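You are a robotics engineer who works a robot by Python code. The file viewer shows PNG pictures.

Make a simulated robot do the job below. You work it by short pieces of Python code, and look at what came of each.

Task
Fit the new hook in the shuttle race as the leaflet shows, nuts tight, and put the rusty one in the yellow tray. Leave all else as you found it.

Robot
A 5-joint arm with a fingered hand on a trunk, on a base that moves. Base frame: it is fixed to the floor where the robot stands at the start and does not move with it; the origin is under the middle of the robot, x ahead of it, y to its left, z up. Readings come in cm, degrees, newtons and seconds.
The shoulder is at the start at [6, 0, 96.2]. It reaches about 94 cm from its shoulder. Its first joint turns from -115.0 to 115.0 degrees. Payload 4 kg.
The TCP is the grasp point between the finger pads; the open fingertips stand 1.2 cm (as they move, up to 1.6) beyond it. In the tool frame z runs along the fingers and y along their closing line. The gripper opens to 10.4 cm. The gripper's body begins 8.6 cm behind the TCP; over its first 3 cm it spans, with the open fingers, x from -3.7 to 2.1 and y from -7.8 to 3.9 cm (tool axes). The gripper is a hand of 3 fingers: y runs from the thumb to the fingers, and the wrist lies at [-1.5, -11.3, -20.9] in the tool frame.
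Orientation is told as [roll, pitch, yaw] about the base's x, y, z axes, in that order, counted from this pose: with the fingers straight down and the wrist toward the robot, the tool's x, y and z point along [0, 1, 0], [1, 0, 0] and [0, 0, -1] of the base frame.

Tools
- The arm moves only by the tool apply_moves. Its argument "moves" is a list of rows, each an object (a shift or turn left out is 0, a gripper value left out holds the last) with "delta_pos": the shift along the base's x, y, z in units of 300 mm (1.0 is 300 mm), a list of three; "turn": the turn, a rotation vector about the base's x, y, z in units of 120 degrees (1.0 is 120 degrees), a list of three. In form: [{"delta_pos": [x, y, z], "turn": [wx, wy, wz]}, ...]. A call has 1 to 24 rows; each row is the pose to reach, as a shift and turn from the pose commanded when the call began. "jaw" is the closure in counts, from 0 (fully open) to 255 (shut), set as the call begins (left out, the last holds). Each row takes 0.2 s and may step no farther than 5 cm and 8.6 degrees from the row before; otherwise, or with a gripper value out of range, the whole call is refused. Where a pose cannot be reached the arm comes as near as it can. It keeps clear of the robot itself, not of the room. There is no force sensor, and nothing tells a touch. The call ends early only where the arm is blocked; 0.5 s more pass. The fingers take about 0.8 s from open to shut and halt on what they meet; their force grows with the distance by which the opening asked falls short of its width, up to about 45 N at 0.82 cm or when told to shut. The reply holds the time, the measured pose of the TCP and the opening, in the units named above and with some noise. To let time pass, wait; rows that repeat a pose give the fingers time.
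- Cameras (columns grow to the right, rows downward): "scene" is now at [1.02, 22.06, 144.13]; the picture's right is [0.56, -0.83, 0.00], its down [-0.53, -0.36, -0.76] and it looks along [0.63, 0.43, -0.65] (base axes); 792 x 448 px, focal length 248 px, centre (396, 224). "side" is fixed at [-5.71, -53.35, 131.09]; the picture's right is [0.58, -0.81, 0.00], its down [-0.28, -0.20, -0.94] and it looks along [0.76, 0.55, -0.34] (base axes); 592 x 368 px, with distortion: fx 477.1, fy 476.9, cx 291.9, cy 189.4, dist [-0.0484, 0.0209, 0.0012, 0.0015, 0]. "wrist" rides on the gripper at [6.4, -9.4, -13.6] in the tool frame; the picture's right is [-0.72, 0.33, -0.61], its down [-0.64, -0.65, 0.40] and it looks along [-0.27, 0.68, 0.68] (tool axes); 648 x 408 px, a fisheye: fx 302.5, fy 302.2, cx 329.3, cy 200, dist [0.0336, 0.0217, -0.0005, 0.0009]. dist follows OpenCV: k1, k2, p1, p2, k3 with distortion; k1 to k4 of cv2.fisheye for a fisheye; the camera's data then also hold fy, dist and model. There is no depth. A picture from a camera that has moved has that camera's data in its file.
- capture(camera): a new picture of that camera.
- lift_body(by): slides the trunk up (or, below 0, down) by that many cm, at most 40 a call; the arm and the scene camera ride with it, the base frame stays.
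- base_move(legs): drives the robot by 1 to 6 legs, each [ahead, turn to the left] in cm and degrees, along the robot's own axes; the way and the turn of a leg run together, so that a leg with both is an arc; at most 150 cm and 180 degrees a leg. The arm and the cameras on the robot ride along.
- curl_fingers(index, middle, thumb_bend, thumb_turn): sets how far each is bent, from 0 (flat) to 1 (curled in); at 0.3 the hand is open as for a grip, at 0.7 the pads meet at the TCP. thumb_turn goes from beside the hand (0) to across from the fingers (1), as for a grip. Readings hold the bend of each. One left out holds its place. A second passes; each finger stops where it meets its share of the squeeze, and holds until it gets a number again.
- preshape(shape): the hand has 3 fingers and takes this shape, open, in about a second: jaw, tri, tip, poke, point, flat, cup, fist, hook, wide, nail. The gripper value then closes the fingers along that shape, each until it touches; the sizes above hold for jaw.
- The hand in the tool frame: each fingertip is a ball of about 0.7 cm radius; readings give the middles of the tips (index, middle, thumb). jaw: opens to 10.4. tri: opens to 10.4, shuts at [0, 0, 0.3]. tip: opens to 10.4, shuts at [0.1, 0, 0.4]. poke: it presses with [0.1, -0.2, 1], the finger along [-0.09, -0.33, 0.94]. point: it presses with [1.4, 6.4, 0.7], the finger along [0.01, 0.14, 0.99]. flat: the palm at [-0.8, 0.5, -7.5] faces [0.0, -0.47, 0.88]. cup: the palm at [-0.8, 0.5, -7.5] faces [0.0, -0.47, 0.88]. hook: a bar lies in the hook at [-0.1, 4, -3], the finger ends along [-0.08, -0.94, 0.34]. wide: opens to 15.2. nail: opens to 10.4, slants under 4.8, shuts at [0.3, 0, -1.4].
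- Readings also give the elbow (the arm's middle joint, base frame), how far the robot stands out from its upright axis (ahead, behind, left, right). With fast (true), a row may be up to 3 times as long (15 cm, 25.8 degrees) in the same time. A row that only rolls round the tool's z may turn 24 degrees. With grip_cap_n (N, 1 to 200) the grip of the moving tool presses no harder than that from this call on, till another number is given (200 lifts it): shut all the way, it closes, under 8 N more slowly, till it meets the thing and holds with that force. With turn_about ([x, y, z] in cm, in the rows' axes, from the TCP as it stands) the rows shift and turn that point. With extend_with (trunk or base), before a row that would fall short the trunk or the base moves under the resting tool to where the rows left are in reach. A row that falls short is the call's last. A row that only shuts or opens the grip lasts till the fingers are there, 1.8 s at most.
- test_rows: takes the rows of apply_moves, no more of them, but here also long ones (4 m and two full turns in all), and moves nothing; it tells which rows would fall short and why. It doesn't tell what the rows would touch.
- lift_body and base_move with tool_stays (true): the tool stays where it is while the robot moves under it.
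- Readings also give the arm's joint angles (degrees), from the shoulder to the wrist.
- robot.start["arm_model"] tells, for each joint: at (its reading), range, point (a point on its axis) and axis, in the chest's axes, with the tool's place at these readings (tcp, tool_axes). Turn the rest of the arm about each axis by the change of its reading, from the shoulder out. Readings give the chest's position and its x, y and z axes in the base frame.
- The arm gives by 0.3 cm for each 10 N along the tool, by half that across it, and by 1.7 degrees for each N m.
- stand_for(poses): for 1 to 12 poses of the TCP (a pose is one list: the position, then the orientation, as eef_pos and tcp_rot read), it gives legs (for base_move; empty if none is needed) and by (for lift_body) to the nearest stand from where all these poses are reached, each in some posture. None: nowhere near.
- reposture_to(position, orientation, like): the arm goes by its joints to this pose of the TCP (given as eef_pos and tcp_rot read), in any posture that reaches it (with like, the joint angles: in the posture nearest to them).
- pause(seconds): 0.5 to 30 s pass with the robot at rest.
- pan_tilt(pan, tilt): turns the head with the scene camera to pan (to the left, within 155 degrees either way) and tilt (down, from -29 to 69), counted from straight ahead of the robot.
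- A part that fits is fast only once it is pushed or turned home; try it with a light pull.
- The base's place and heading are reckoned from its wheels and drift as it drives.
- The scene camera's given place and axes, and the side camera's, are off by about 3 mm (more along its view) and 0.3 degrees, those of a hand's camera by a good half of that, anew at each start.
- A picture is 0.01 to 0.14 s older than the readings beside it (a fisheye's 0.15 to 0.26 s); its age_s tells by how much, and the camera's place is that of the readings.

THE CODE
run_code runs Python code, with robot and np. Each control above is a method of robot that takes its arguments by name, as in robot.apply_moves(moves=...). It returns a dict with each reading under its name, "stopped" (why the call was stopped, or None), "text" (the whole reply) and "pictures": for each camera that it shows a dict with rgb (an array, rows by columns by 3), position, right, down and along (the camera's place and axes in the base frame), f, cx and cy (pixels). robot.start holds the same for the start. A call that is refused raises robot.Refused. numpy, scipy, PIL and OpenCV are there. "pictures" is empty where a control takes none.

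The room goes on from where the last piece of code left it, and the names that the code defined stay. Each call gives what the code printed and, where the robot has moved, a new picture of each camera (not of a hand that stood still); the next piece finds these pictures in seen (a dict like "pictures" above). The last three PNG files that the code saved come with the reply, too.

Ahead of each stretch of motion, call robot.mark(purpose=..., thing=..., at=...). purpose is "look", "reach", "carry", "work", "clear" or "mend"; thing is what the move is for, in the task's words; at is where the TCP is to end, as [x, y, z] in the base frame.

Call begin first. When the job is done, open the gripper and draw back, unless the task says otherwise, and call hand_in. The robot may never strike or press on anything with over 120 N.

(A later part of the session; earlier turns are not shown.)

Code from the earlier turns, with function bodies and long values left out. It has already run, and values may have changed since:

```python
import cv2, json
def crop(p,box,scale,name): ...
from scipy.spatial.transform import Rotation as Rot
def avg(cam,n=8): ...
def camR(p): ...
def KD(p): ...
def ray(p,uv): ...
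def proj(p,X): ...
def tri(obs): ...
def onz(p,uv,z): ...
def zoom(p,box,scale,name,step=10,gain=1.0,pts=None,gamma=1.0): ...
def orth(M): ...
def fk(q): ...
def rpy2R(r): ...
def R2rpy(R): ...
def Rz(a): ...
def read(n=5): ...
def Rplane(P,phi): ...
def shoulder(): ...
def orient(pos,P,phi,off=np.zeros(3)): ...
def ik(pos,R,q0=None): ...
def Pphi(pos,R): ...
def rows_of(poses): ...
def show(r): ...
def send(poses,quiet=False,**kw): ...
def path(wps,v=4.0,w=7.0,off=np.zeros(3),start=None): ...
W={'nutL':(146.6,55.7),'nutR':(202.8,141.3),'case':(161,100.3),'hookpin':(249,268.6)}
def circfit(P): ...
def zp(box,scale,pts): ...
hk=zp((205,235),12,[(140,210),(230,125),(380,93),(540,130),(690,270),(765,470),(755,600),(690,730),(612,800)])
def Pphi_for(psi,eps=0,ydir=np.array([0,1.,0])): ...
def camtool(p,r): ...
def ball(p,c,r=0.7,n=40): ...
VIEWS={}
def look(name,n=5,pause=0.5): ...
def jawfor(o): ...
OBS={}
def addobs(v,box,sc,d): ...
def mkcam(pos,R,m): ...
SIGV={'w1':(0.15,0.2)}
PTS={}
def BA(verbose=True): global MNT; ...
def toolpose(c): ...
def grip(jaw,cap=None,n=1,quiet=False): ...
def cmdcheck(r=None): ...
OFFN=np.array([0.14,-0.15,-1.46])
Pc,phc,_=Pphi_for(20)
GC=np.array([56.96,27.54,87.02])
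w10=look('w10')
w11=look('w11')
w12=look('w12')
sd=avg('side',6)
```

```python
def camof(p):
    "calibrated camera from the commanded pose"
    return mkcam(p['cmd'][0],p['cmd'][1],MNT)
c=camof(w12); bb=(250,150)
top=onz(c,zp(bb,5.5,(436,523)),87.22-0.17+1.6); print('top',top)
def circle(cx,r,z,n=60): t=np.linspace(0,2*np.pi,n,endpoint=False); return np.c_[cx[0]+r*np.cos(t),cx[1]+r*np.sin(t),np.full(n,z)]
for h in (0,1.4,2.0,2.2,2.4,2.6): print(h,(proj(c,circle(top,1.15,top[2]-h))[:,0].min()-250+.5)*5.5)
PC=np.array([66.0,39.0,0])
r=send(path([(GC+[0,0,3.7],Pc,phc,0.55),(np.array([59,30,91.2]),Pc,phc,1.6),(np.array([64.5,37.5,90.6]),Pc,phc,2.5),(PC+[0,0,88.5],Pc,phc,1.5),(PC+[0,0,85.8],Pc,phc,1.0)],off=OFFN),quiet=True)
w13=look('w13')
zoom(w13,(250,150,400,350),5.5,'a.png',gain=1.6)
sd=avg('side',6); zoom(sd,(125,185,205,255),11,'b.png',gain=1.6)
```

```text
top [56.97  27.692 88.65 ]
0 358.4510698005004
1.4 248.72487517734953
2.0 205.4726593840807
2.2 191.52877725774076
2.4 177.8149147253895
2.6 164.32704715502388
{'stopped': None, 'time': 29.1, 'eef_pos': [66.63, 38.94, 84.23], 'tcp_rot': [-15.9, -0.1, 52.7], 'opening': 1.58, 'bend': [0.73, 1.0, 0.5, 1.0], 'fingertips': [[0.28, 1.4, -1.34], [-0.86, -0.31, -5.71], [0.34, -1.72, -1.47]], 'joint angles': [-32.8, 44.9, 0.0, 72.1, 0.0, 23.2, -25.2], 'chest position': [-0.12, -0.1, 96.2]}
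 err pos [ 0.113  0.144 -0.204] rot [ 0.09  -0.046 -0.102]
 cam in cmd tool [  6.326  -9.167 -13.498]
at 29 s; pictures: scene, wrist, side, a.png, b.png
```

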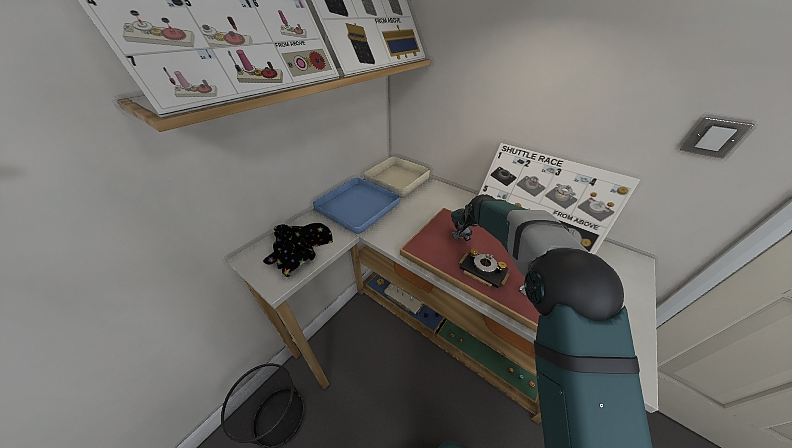

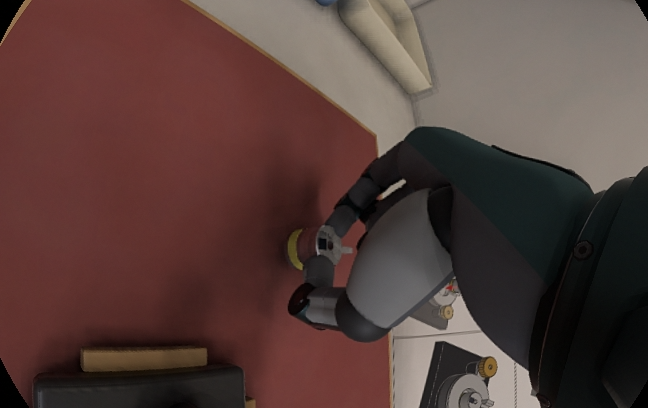

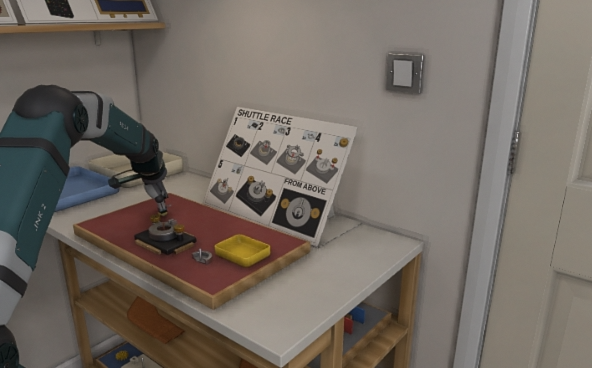

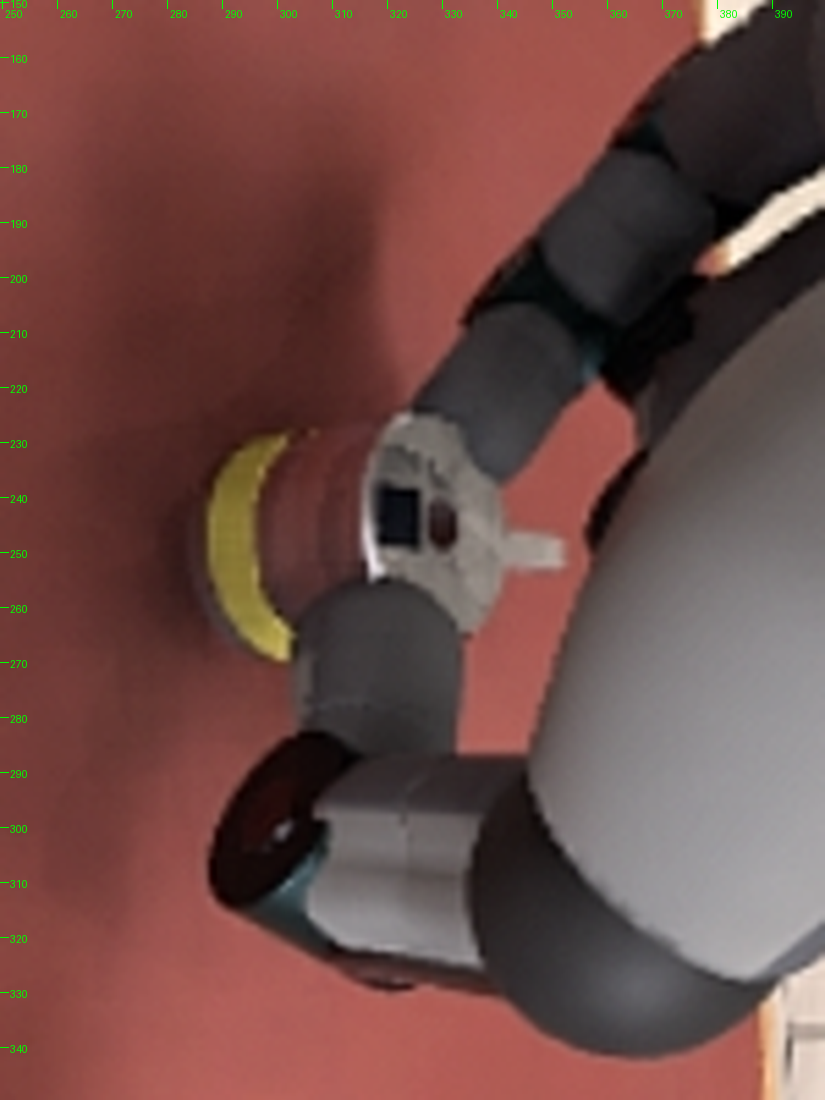

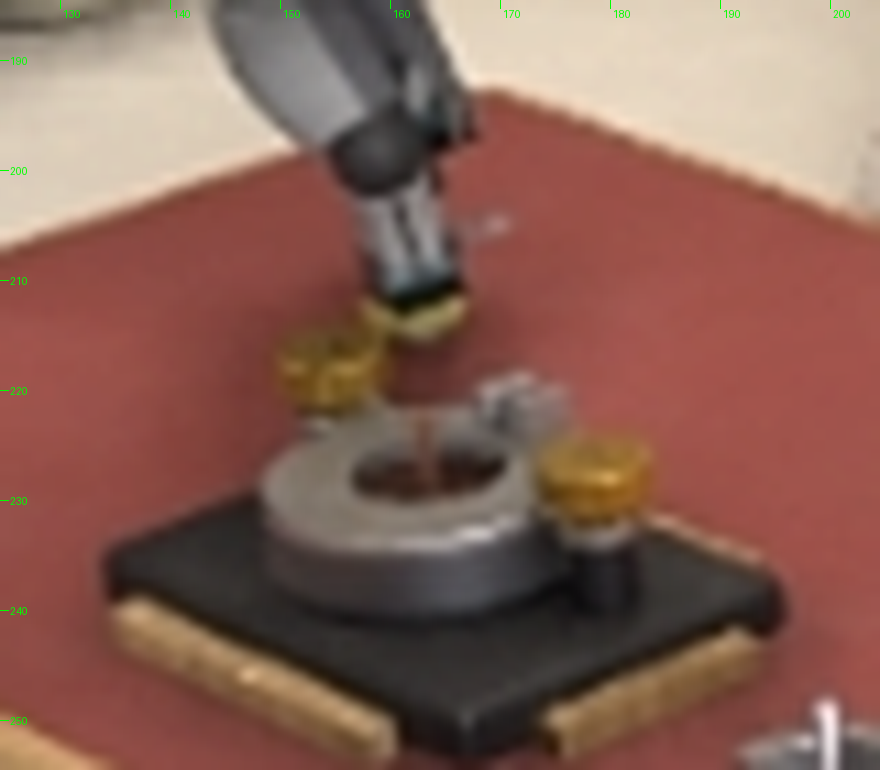

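```python
r=send(path([(PC+[0,0,84.9],Pc,phc,0.3)],off=OFFN),quiet=True)
w14=look('w14')
zoom(w14,(250,150,400,350),5.5,'a.png',gain=1.6)
def flow(pa,pb,mask=None):
    a=cv2.cvtColor(pa['rgb'],cv2.COLOR_RGB2GRAY);b=cv2.cvtColor(pb['rgb'],cv2.COLOR_RGB2GRAY)
    b=np.clip(b*(a.mean()/b.mean()),0,255).astype(np.uint8)
    f=cv2.goodFeaturesToTrack(a,200,0.02,6,mask=mask); g,st,e=cv2.calcOpticalFlowPyrLK(a,b,f,None,winSize=(15,15),maxLevel=3)
    k=st.ravel()==1; return f[k,0],g[k,0]
m=np.zeros((408,648),np.uint8); m[340:400,70:260]=255
f,g=flow(w13,w14,m); X=onz(camof(w13),f,83.5); pr=proj(camof(w14),X)
print(np.c_[f,g-f,pr-f])
```

```text
{'stopped': None, 'time': 30.6, 'eef_pos': [66.7, 39.08, 83.77], 'tcp_rot': [-15.9, -0.2, 52.7], 'opening': 1.49, 'bend': [0.73, 1.0, 0.5, 1.0], 'fingertips': [[0.4, 1.5, -1.37], [-0.91, -0.22, -5.77], [0.25, -1.68, -1.4]], 'joint angles': [-32.8, 45.4, 0.0, 72.2, 0.0, 22.4, -25.1], 'chest position': [-0.15, -0.12, 96.21]}
 err pos [0.183 0.284 0.236] rot [ 0.17  -0.107 -0.102]
 cam in cmd tool [  6.304  -9.187 -13.793]
[[205.    349.      7.132   3.18   10.779   3.375]
 [251.    398.      8.516   4.546  12.047   4.53 ]
 [ 85.    352.      2.047   5.291   4.037   5.396]
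 [ 84.    370.      2.253   6.38    4.11    6.666]
 [205.    364.      7.221   4.371  10.84    4.134]
 [129.    350.      1.707   4.847   7.018   4.679]
 [112.    350.     -0.908   5.011   5.918   4.916]
 [ 85.    364.      2.209   6.264   4.132   6.238]
 [136.    350.      5.015   4.709   7.447   4.576]
 [161.    350.      3.226   4.331   8.853   4.185]
 [111.    371.     -1.117   6.205   6.004   6.315]
 [245.    390.      8.456   4.699  11.945   4.374]
 [118.    350.      2.627   4.864   6.315   4.834]
 [ 78.    357.      2.087   5.374   3.558   5.836]
 [207.    355.      7.232   3.554  10.873   3.643]
 [244.    381.      8.446   4.657  11.91    4.033]
 [242.    370.      8.347   3.823  11.848   3.618]
 [154.    349.      0.714   4.73    8.475   4.237]
 [181.    350.     23.941   2.662   9.823   3.849]
 [144.    350.      5.043   4.762   7.919   4.454]
 [136.    370.     -3.812   6.162   7.576   5.818]
 [235.    364.      8.173   3.806  11.69    3.508]
 [194.    347.     10.708   3.256  10.358   3.463]
 [101.    351.      7.432   5.25    5.173   5.128]
 [108.    389.      2.49    7.194   5.952   7.513]
 [174.    350.     20.05    3.36    9.5     3.969]
 [199.    365.      7.135   4.445  10.629   4.307]
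 [ 92.    370.      1.571   6.371   4.686   6.549]
 [193.    366.      7.673   4.528  10.403   4.482]
 [ 97.    388.      4.019   7.116   5.196   7.654]
 [ 90.    390.      4.732   7.237   4.724   7.908]
 [ 81.    389.      4.833   7.392   4.067   7.998]
 [ 95.    349.      3.423   5.281   4.737   5.065]
 [144.    370.     -1.598   5.872   8.042   5.67 ]
 [155.    369.      4.195   5.225   8.644   5.403]
 [200.    345.      7.231   3.273  10.58    3.254]
 [120.    370.     -2.058   6.278   6.585   6.1  ]
 [127.    370.     -2.755   6.287   7.028   5.978]
 [102.    370.      2.49    6.224   5.387   6.395]
 [187.    351.     18.051   2.984  10.089   3.8  ]
 [181.    344.     17.772   3.441   9.794   3.515]
 [162.    368.      4.945   5.119   9.005   5.211]
 [ 89.    346.      2.142   5.285   4.284   4.925]
 [182.    366.      8.529   4.678   9.945   4.705]
 [ 88.    375.      2.271   6.435   4.443   6.947]
 [124.    388.      2.509   7.022   6.975   7.138]]
at 31 s; pictures: scene, wrist, side, a.png
```

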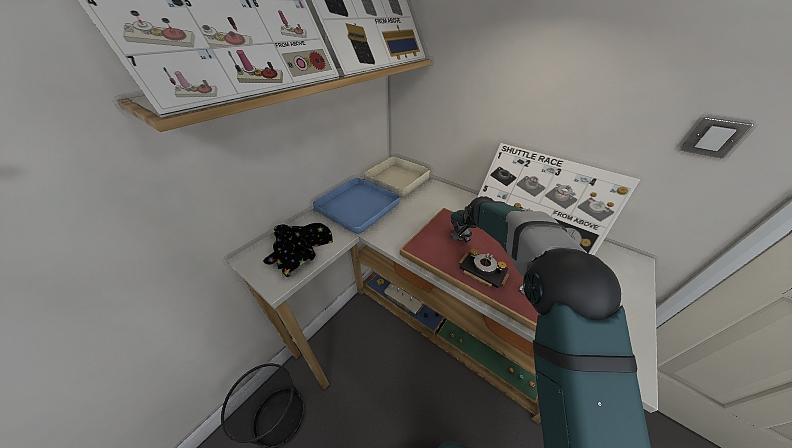

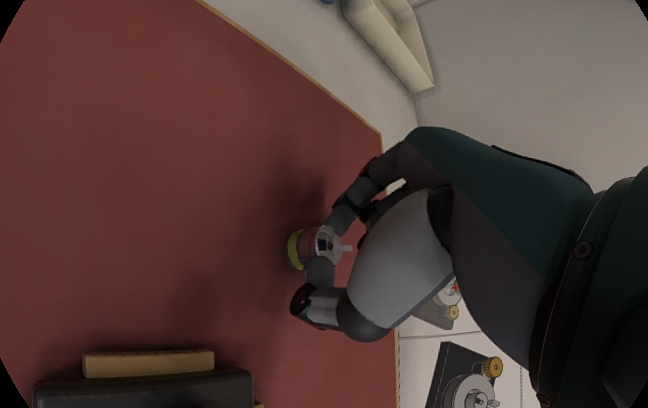

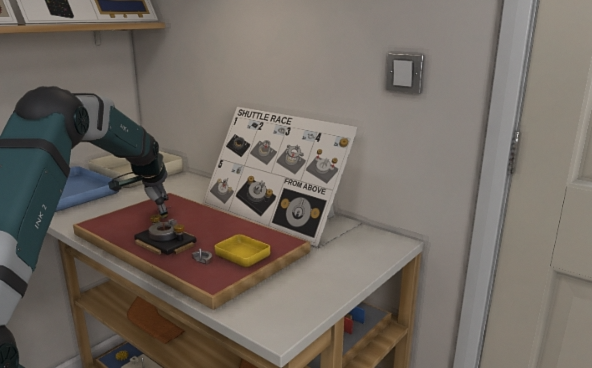

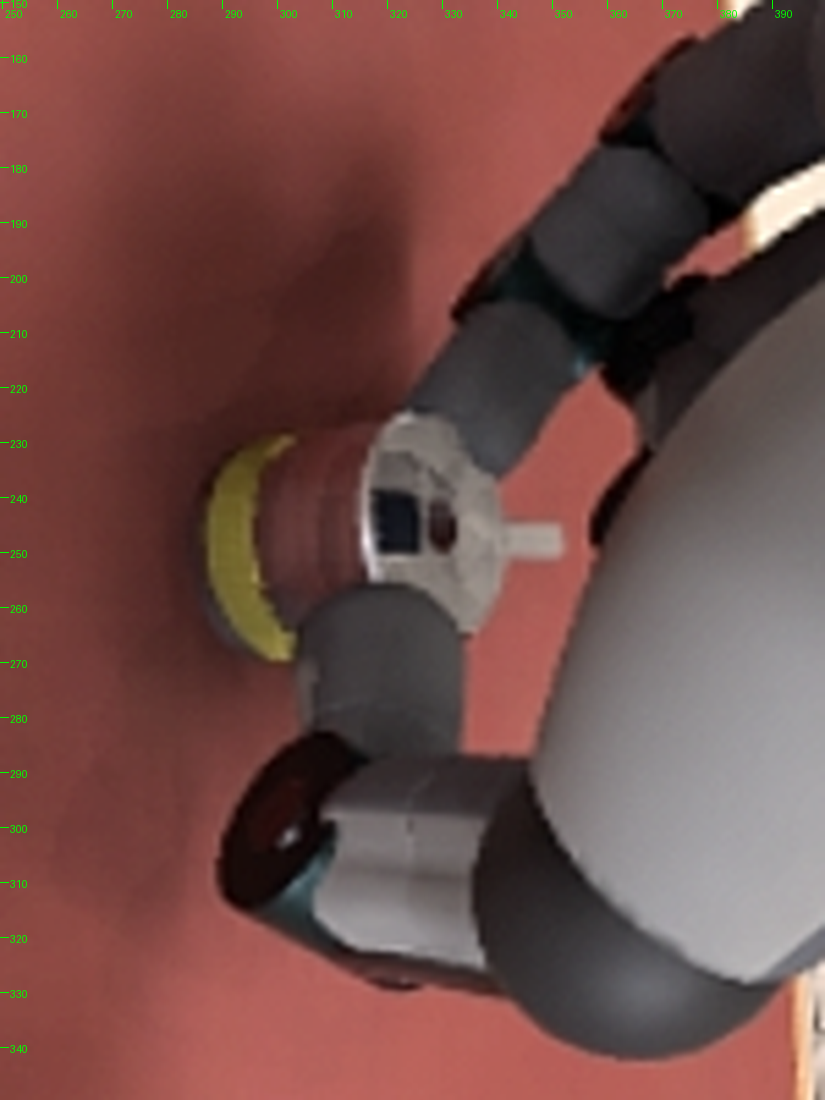

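```python
robot.mark(purpose='clear',thing='bobbin case',at=[66.5,38.8,88])
r=send(path([(PC+[0,0,85.15],Pc,phc,0.3)],off=OFFN),quiet=True)
r=grip(jawfor(3.6),quiet=True)
r=send(path([(PC+[0,0,86.5],Pc,phc,0.7),(PC+[-1,-1,90.5],Pc,phc,2)],off=OFFN),quiet=True)
w15=look('w15')
zoom(w15,(30,150,400,408),3.3,'a.png',gain=1.6)
zoom(w13,(60,330,280,408),5,'b.png',gain=1.6)
```

```text
{'stopped': None, 'time': 34.4, 'eef_pos': [65.66, 37.79, 89.01], 'tcp_rot': [-16.0, 0.0, 52.6], 'opening': 3.58, 'bend': [0.67, 0.93, 0.47, 1.0], 'fingertips': [[0.09, 2.51, -1.41], [-0.85, -0.4, -4.69], [0.08, -2.66, -1.54]], 'joint angles': [-32.5, 39.4, 0.0, 73.8, 0.0, 26.9, -25.5], 'chest position': [-0.13, -0.1, 96.2]}
 err pos [ 0.144 -0.004 -0.124] rot [-0.05  -0.065  0.041]
 cam in cmd tool [  6.321  -9.253 -13.476]
at 34 s; pictures: scene, wrist, side, a.png, b.png
```

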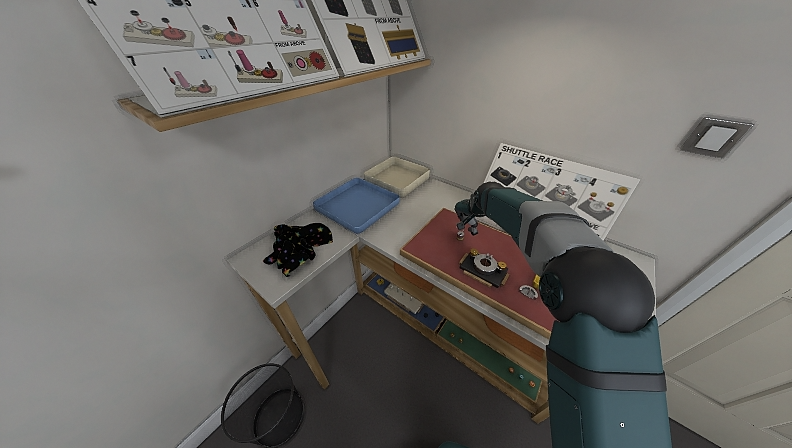

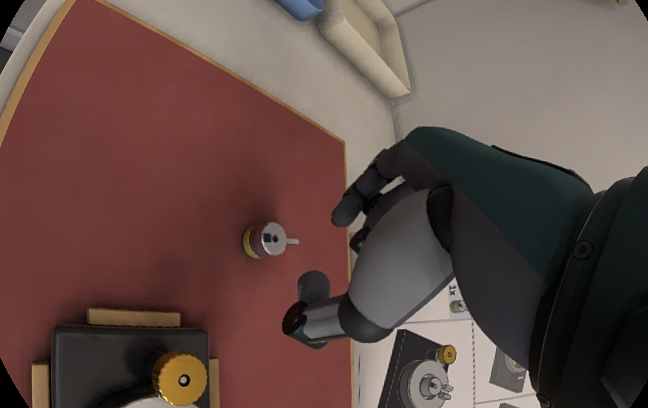

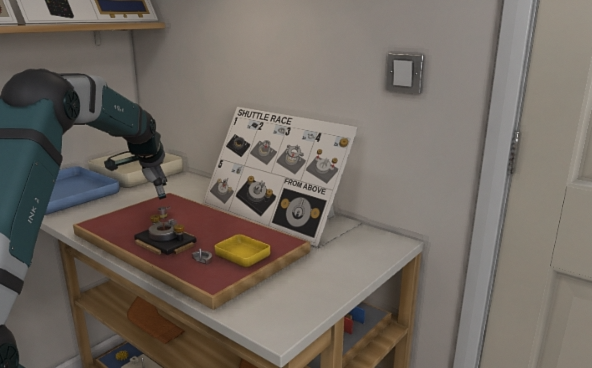

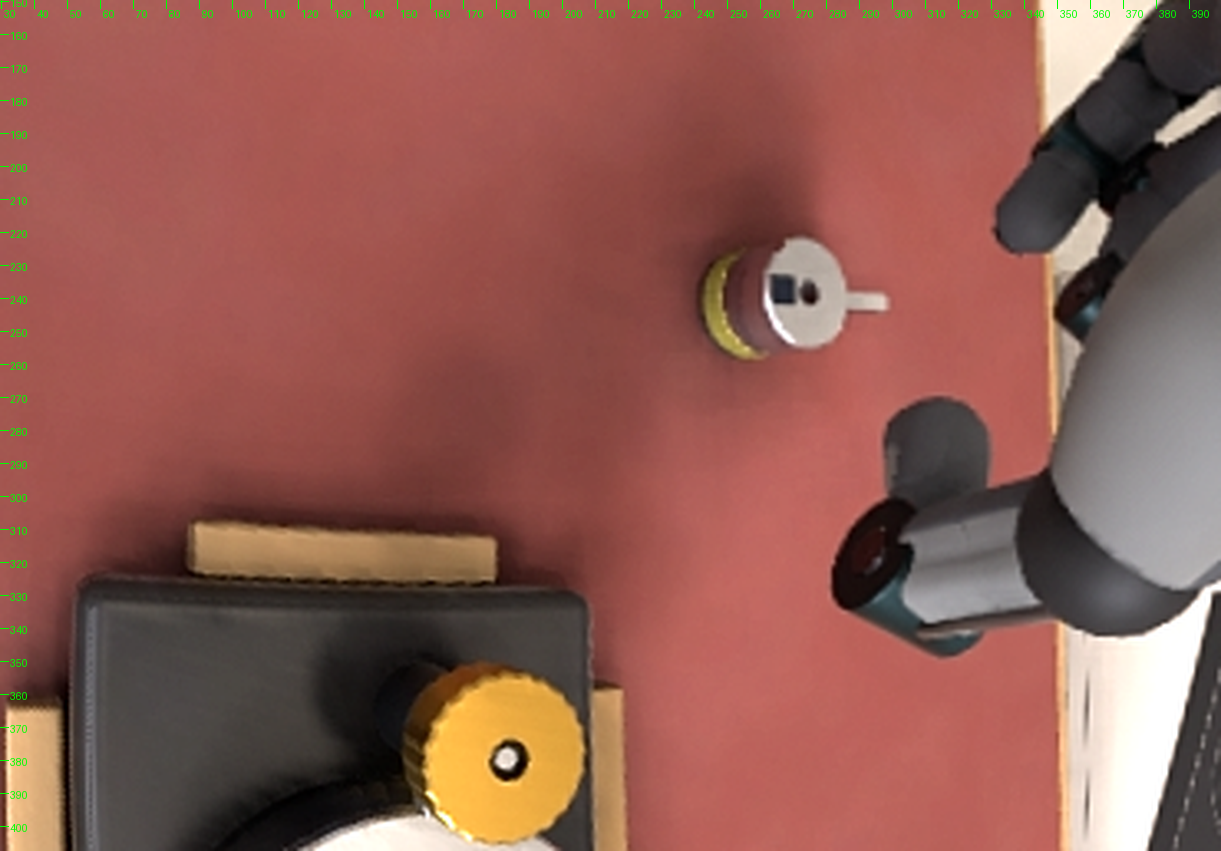

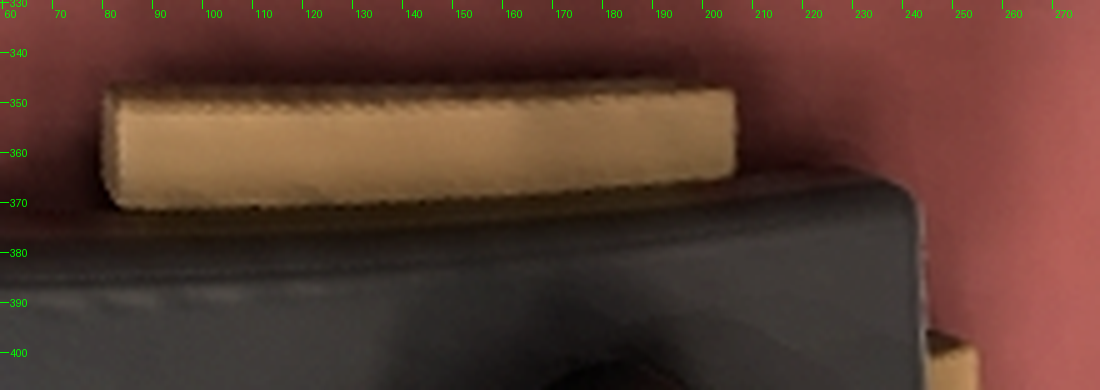

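```python
addobs('w15',(30,150),3.3,{'nutL':(509,760),'cL':(194,523),'cL2':(496,538),'cF1':(8,708),'cB1':(622,689),'cpark':(808.5,292)})
addobs('w13',(60,330),5,{'cL':(120,107),'cL2':(736,90),'cB1':(977,350)})
addobs('w12',(250,150),5.5,{'nutL':(376,159),'cL2':(221,71)})
addobs('w8',(250,150),5.5,{'nutL':(485,131),'cL2':(303,45)})
SIGV['w8']=(0.08,0.15)
BA()
print(onz(VIEWS['w15']['cam'],OBS[('w15','cpark')],85.2))
```

```text
mount [-0.295 -0.038  0.208 -0.144  0.129 -0.139] sd [0.096 0.121 0.146 0.201 0.189 0.204] rms 0.5815443994143642
w1 [ 0.081 -0.09  -0.107 -0.053  0.103  0.096]
w12 [ 0.012 -0.016  0.007 -0.    -0.    -0.008]
w13 [-0.031  0.09  -0.013  0.008 -0.009 -0.037]
w15 [ 0.041 -0.072 -0.01  -0.027 -0.037  0.026]
w2b [-0.05  -0.035 -0.028  0.017  0.015 -0.06 ]
w3 [ 0.007 -0.055 -0.004 -0.089 -0.035 -0.011]
w4 [ 0.051  0.029  0.265 -0.08  -0.044 -0.068]
w6 [-0.011  0.065  0.003  0.065  0.006  0.016]
w7 [ 0.016  0.033  0.035  0.018 -0.002  0.031]
w8 [-0.004  0.063  0.052  0.01   0.021  0.021]
cB1 [62.366 31.538 83.571] [0.176 0.073 0.154]
cB2 [61.801 22.847 83.54 ] [0.211 0.072 0.211]
cF1 [52.157 32.142 83.492] [0.154 0.07  0.158]
cF2 [51.538 23.474 83.6  ] [0.161 0.07  0.178]
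cL [54.906 34.765 83.519] [0.155 0.074 0.152]
cL2 [60.007 34.492 83.458] [0.166 0.076 0.152]
cR1 [53.958 20.6   83.711] [0.17  0.075 0.181]
cR2 [59.293 20.129 83.322] [0.548 0.233 0.556]
case [56.983 27.505 87.306] [0.168 0.061 0.152]
fk1 [60.183 28.137 87.127] [0.179 0.063 0.153]
fk2 [60.057 27.719 87.207] [0.181 0.063 0.154]
fk3 [60.176 26.917 87.069] [0.181 0.064 0.156]
latch [56.28  27.548 87.29 ] [0.165 0.061 0.151]
nutL [58.203 31.866 87.427] [0.163 0.065 0.14 ]
nutR [57.635 23.074 87.467] [0.174 0.063 0.156]
ft res [-0.625  0.395 -0.064 -0.931  1.089 -0.769 -0.518  0.484  0.044 -1.173 -1.097  1.748]
[66.012 39.215 85.2  ]
at 34 s; pictures: none, as the robot has not moved
```

```python
NL=np.array([58.18,31.87,0]); NR=np.array([57.6,23.07,0]); Z=np.array([0,0,1.])
OFF=np.array([0.05,-0.1,0.33])
def turnpath(c,psi0,psi1,z0,z1=None,eps=0,off=None,maxd=7.0):
    off=OFF if off is None else off; z1=z0 if z1 is None else z1
    ps=np.linspace(psi0,psi1,200); Rs=[orient(c+Z*z0,*Pphi_for(a,eps)[:2],off)[0] for a in ps[::10].tolist()+[ps[-1]]]
    pp=np.r_[ps[::10],ps[-1]]; cum=np.r_[0,np.cumsum([np.degrees(Rot.from_matrix(b@a.T).magnitude()) for a,b in zip(Rs,Rs[1:])])]
    n=max(1,int(np.ceil(cum[-1]/maxd))); out=[]
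    for t in np.linspace(0,1,n+1)[1:]:
        a=np.interp(t*cum[-1],cum,pp); p=c+Z*(z0+(z1-z0)*(a-psi0)/(psi1-psi0)); R=orient(p,*Pphi_for(a,eps)[:2],off)[0]; out.append((p-R@off,R))
    return out
robot.mark(purpose='reach',thing='left nut',at=[58.2,31.9,87.5])
r=robot.preshape(shape='tip')
Pa,pha,_=Pphi_for(-32,2)
print(Pa,pha)
pth=path([(NL+Z*90.0,Pa,pha,2.0),(NL+Z*88.8,Pa,pha,1.2)],off=OFF)
print(robot.test_rows(moves=rows_of(pth))['text'])
r=send(pth,jaw=jawfor(3.5),quiet=True)
w16=look('w16')
zoom(w16,(200,150,400,380),5,'a.png',gain=1.4)
```

```text
42.83521158568984 41.53871595579729
every row is in reach
fingertips at the last pose, as now bent (base frame): [[64.2, 31.5, 88.7], [57.9, 28.9, 92.9], [52.5, 32.4, 89.1]]
{'stopped': None, 'time': 38.7, 'eef_pos': [58.33, 31.76, 89.0], 'tcp_rot': [26.9, 1.8, -4.1], 'opening': 3.42, 'bend': [0.56, 0.93, 0.58, 1.0], 'fingertips': [[0.03, 2.4, 0.37], [-0.85, -0.4, -4.69], [-0.01, -2.59, 0.33]], 'joint angles': [-28.1, 21.9, 0.0, 106.3, 0.0, 8.8, 41.6], 'chest position': [-0.13, -0.1, 96.2]}
 err pos [ 0.054  0.091 -0.068] rot [ 0.07  -0.205 -0.097]
 cam in cmd tool [  6.536  -9.398 -13.417]
at 39 s; pictures: scene, wrist, side, a.png
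```

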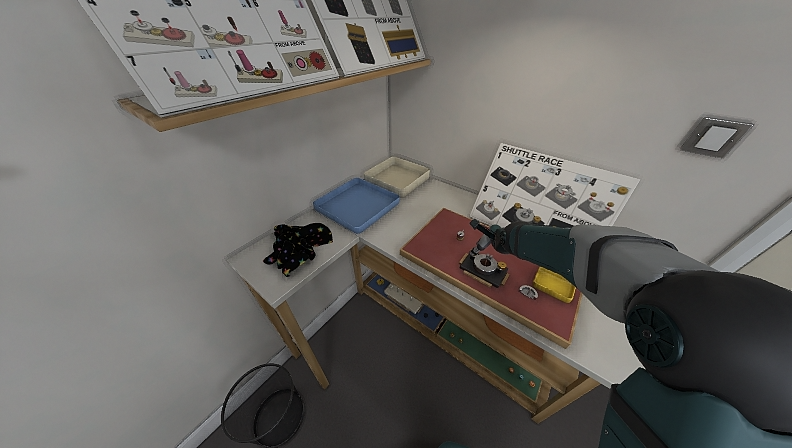

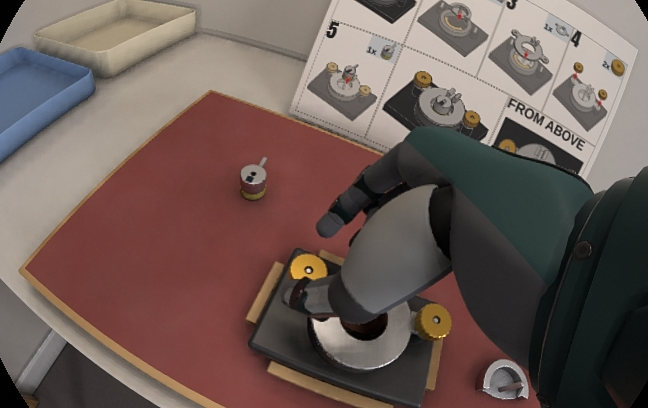

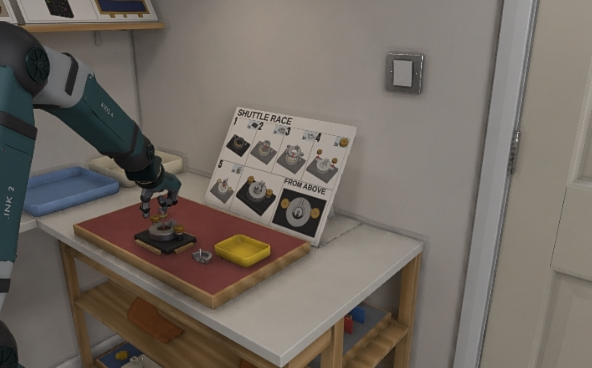

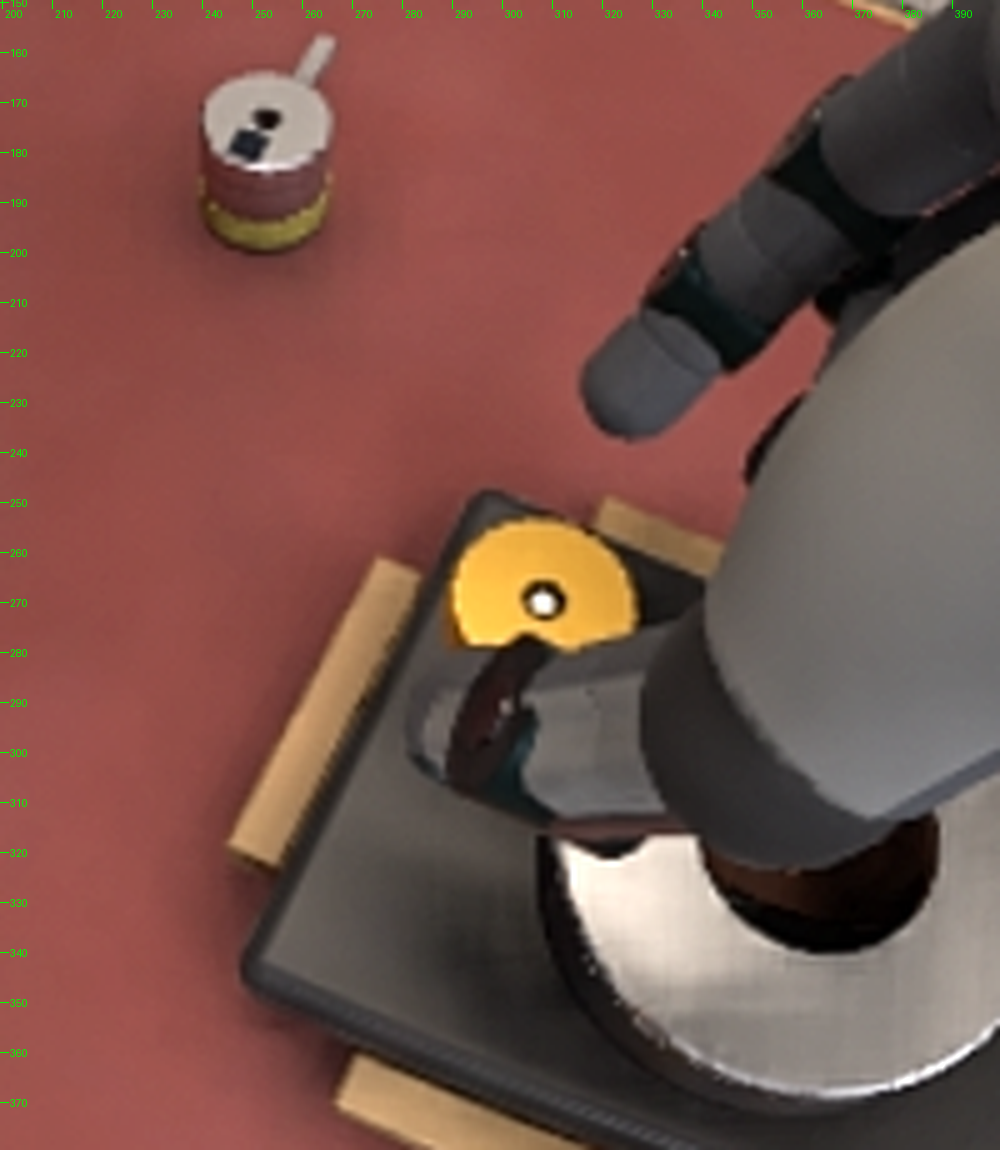

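```python
addobs('w16',(200,150),5,{'nutL':(544,599),'cpark':(267,118),'cL':(229,846),'cL2':(380,557),'cF1':(335,1101),'cB1':(607,496)})
zoom(w16,(400,290,540,408),8,'a.png',gain=1.4)
zoom(w16,(280,0,648,200),3.5,'b.png',gain=1.4,step=0)
BA()
```

```text
mount [-0.217 -0.148  0.074 -0.183  0.062 -0.115] sd [0.077 0.111 0.122 0.174 0.158 0.193] rms 0.5940722606509634
w1 [ 0.057 -0.137 -0.157 -0.069  0.111  0.101]
w12 [ 0.014 -0.02   0.007 -0.003  0.    -0.01 ]
w13 [-0.065  0.048 -0.017  0.008 -0.011 -0.03 ]
w15 [ 0.025 -0.105 -0.04  -0.033 -0.037  0.018]
w16 [ 0.015  0.041  0.055  0.054 -0.026 -0.001]
w2b [-0.069 -0.083 -0.071 -0.005  0.019 -0.063]
w3 [ 0.014 -0.053 -0.002 -0.096 -0.036 -0.009]
w4 [ 0.057  0.029  0.273 -0.091 -0.041 -0.072]
w6 [-0.008  0.068  0.005  0.06   0.006  0.017]
w7 [ 0.018  0.034  0.038  0.014 -0.002  0.03 ]
w8 [-0.001  0.059  0.056  0.007  0.022  0.017]
cB1 [62.121 31.493 83.718] [0.136 0.059 0.132]
cB2 [61.565 22.835 83.682] [0.179 0.068 0.194]
cF1 [51.965 32.106 83.641] [0.12  0.062 0.135]
cF2 [51.34  23.463 83.749] [0.129 0.069 0.159]
cL [54.693 34.707 83.673] [0.12  0.063 0.13 ]
cL2 [59.77  34.433 83.607] [0.129 0.061 0.131]
cR1 [53.75  20.597 83.859] [0.137 0.076 0.161]
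cR2 [59.067 20.124 83.463] [0.537 0.233 0.55 ]
case [56.775 27.48  87.435] [0.136 0.056 0.134]
cpark [65.925 39.173 85.141] [0.318 0.123 0.336]
fk1 [59.963 28.108 87.253] [0.146 0.055 0.135]
fk2 [59.836 27.691 87.334] [0.148 0.056 0.135]
fk3 [59.956 26.893 87.195] [0.149 0.058 0.138]
latch [56.074 27.523 87.418] [0.133 0.056 0.133]
nutL [57.99  31.827 87.554] [0.124 0.054 0.118]
nutR [57.422 23.062 87.596] [0.142 0.061 0.137]
ft res [-0.208  0.743  0.212 -0.727  1.574 -0.671  0.031  0.498  0.432 -1.016 -0.316  1.085]
at 39 s; pictures: a.png, b.png
```

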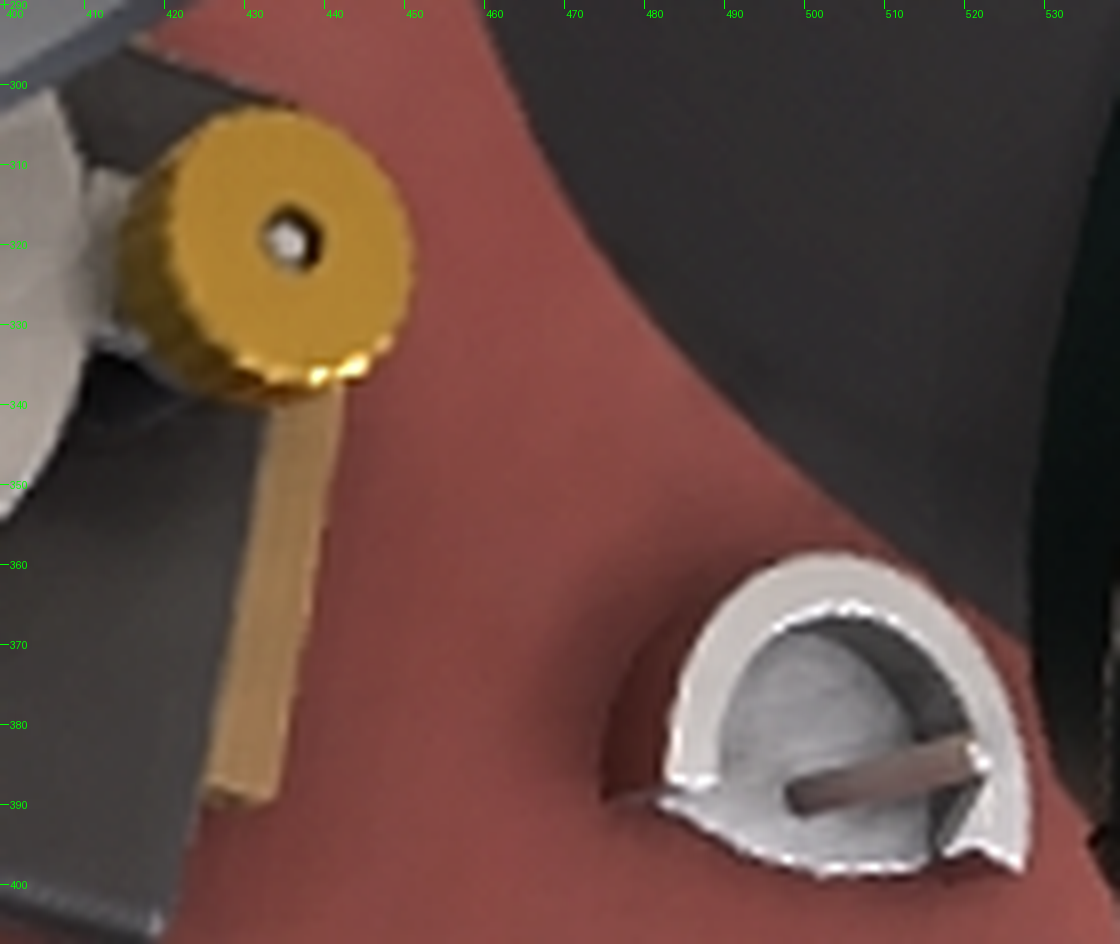

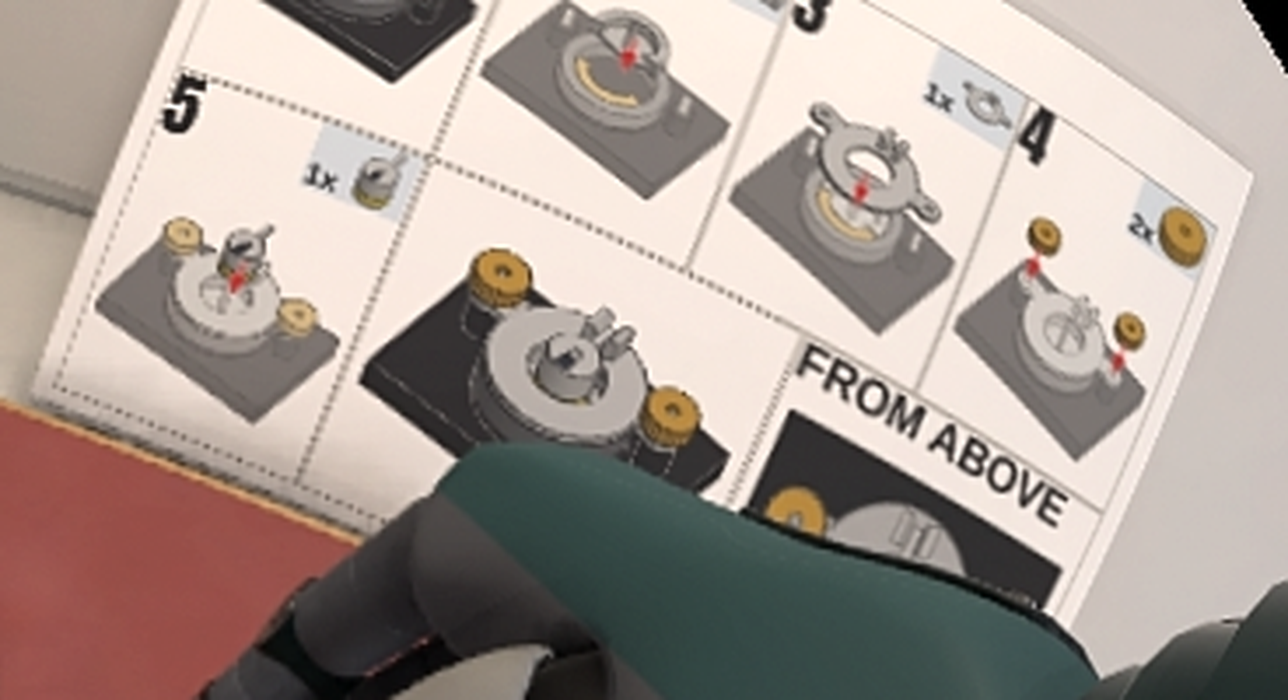

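```python
addobs('w16',(400,290),8,{'nutR':(294,239),'hookpin':(977,755),'cR1':(277,798),'hkL':(668,783),'hkR':(1024,871)})
OBS[('w1','hookpin')]=np.array(W['hookpin']); OBS[('w1','hkL')]=hk[0]; OBS[('w1','hkR')]=hk[-1]
BA()
NL=PTS['nutL']*[1,1,0]; NR=PTS['nutR']*[1,1,0]; ZT=(PTS['nutL'][2]+PTS['nutR'][2])/2; print(ZT)
```

```text
mount [-0.226 -0.151  0.087 -0.149  0.072 -0.106] sd [0.073 0.112 0.123 0.162 0.156 0.188] rms 0.5868290192796177
w1 [ 0.066 -0.148 -0.148 -0.07   0.119  0.134]
w12 [ 0.014 -0.02   0.007 -0.003 -0.    -0.01 ]
w13 [-0.065  0.051 -0.015  0.007 -0.011 -0.035]
w15 [ 0.025 -0.104 -0.039 -0.031 -0.038  0.011]
w16 [ 0.013  0.042  0.051  0.077 -0.024 -0.044]
w2b [-0.063 -0.083 -0.068 -0.014  0.021 -0.034]
w3 [ 0.016 -0.054 -0.003 -0.104 -0.038 -0.   ]
w4 [ 0.059  0.029  0.271 -0.092 -0.047 -0.057]
w6 [-0.009  0.066  0.005  0.056  0.007  0.02 ]
w7 [ 0.018  0.033  0.038  0.012 -0.003  0.032]
w8 [-0.002  0.06   0.055  0.007  0.021  0.017]
cB1 [62.131 31.496 83.71 ] [0.135 0.058 0.132]
cB2 [61.599 22.836 83.657] [0.173 0.068 0.19 ]
cF1 [51.976 32.107 83.625] [0.119 0.062 0.134]
cF2 [51.362 23.457 83.721] [0.126 0.069 0.15 ]
cL [54.703 34.708 83.665] [0.12  0.063 0.13 ]
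cL2 [59.778 34.436 83.603] [0.129 0.061 0.131]
cR1 [53.803 20.58  83.802] [0.132 0.076 0.151]
cR2 [59.093 20.123 83.444] [0.536 0.232 0.549]
case [56.795 27.48  87.419] [0.133 0.056 0.131]
cpark [65.974 39.186 85.093] [0.316 0.123 0.334]
fk1 [59.985 28.11  87.237] [0.142 0.056 0.132]
fk2 [59.859 27.694 87.318] [0.144 0.056 0.133]
fk3 [59.98  26.895 87.179] [0.144 0.058 0.135]
hkL [54.634 16.478 84.047] [0.137 0.095 0.163]
hkR [54.327 11.879 84.13 ] [0.145 0.126 0.183]
hookpin [54.928 14.143 85.785] [0.141 0.107 0.163]
latch [56.094 27.523 87.403] [0.13  0.056 0.13 ]
nutL [57.999 31.828 87.548] [0.124 0.055 0.118]
nutR [57.442 23.06  87.581] [0.13  0.061 0.127]
ft res [-0.229  0.732  0.199 -0.731  1.558 -0.681  0.015  0.489  0.425 -1.049 -0.321  1.07 ]
87.56421104794158
at 39 s; pictures: none, as the robot has not moved
```

```python
r=send(path([(NL+Z*87.15,Pa,pha,0.6)],off=OFF),quiet=True)
w17=look('w17')
r=grip(255,20)
w18=look('w18')
zoom(w17,(270,200,370,330),8,'a.png',gain=1.3)
zoom(w18,(270,200,370,330),8,'b.png',gain=1.3)
sd=avg('side',6); zoom(sd,(130,190,190,250),14,'c.png',gain=1.6)
```

```text
{'stopped': None, 'time': 40.1, 'eef_pos': [58.21, 31.78, 87.4], 'tcp_rot': [26.9, 1.8, -3.8], 'opening': 3.42, 'bend': [0.56, 0.93, 0.58, 1.0], 'fingertips': [[0.03, 2.4, 0.37], [-0.85, -0.4, -4.69], [-0.01, -2.59, 0.33]], 'joint angles': [-28.1, 23.1, 0.0, 107.5, 0.0, 6.4, 41.6], 'chest position': [-0.13, -0.11, 96.2]}
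 err pos [ 0.115  0.153 -0.018] rot [ 0.071 -0.205  0.159]
 cam in cmd tool [  6.421  -9.368 -13.543]
{'stopped': None, 'time': 41.8, 'eef_pos': [58.14, 31.65, 87.25], 'tcp_rot': [26.9, 1.9, -4.0], 'opening': 2.04, 'bend': [0.65, 0.96, 0.62, 1.0], 'fingertips': [[0.06, 1.38, 0.33], [-0.76, -0.3, -5.22], [-0.08, -1.8, 0.21]], 'joint angles': [-28.0, 23.1, 0.0, 107.5, 0.0, 6.4, 41.5], 'chest position': [-0.13, -0.12, 96.2]}
 err pos [ 0.045  0.023 -0.168] rot [ 0.077 -0.106 -0.042]
{'stopped': None, 'time': 42.3, 'eef_pos': [58.13, 31.65, 87.25], 'tcp_rot': [26.9, 1.9, -4.0], 'opening': 2.03, 'bend': [0.65, 0.99, 0.62, 1.0], 'fingertips': [[0.06, 1.38, 0.33], [-0.83, -0.34, -5.65], [-0.08, -1.8, 0.21]], 'joint angles': [-28.0, 23.1, 0.0, 107.5, 0.0, 6.4, 41.5], 'chest position': [-0.13, -0.13, 96.2]}
 err pos [ 0.035  0.023 -0.168] rot [ 0.077 -0.106 -0.042]
 cam in cmd tool [  6.396  -9.346 -13.423]
at 42 s; pictures: scene, wrist, side, a.png, b.png, c.png
```

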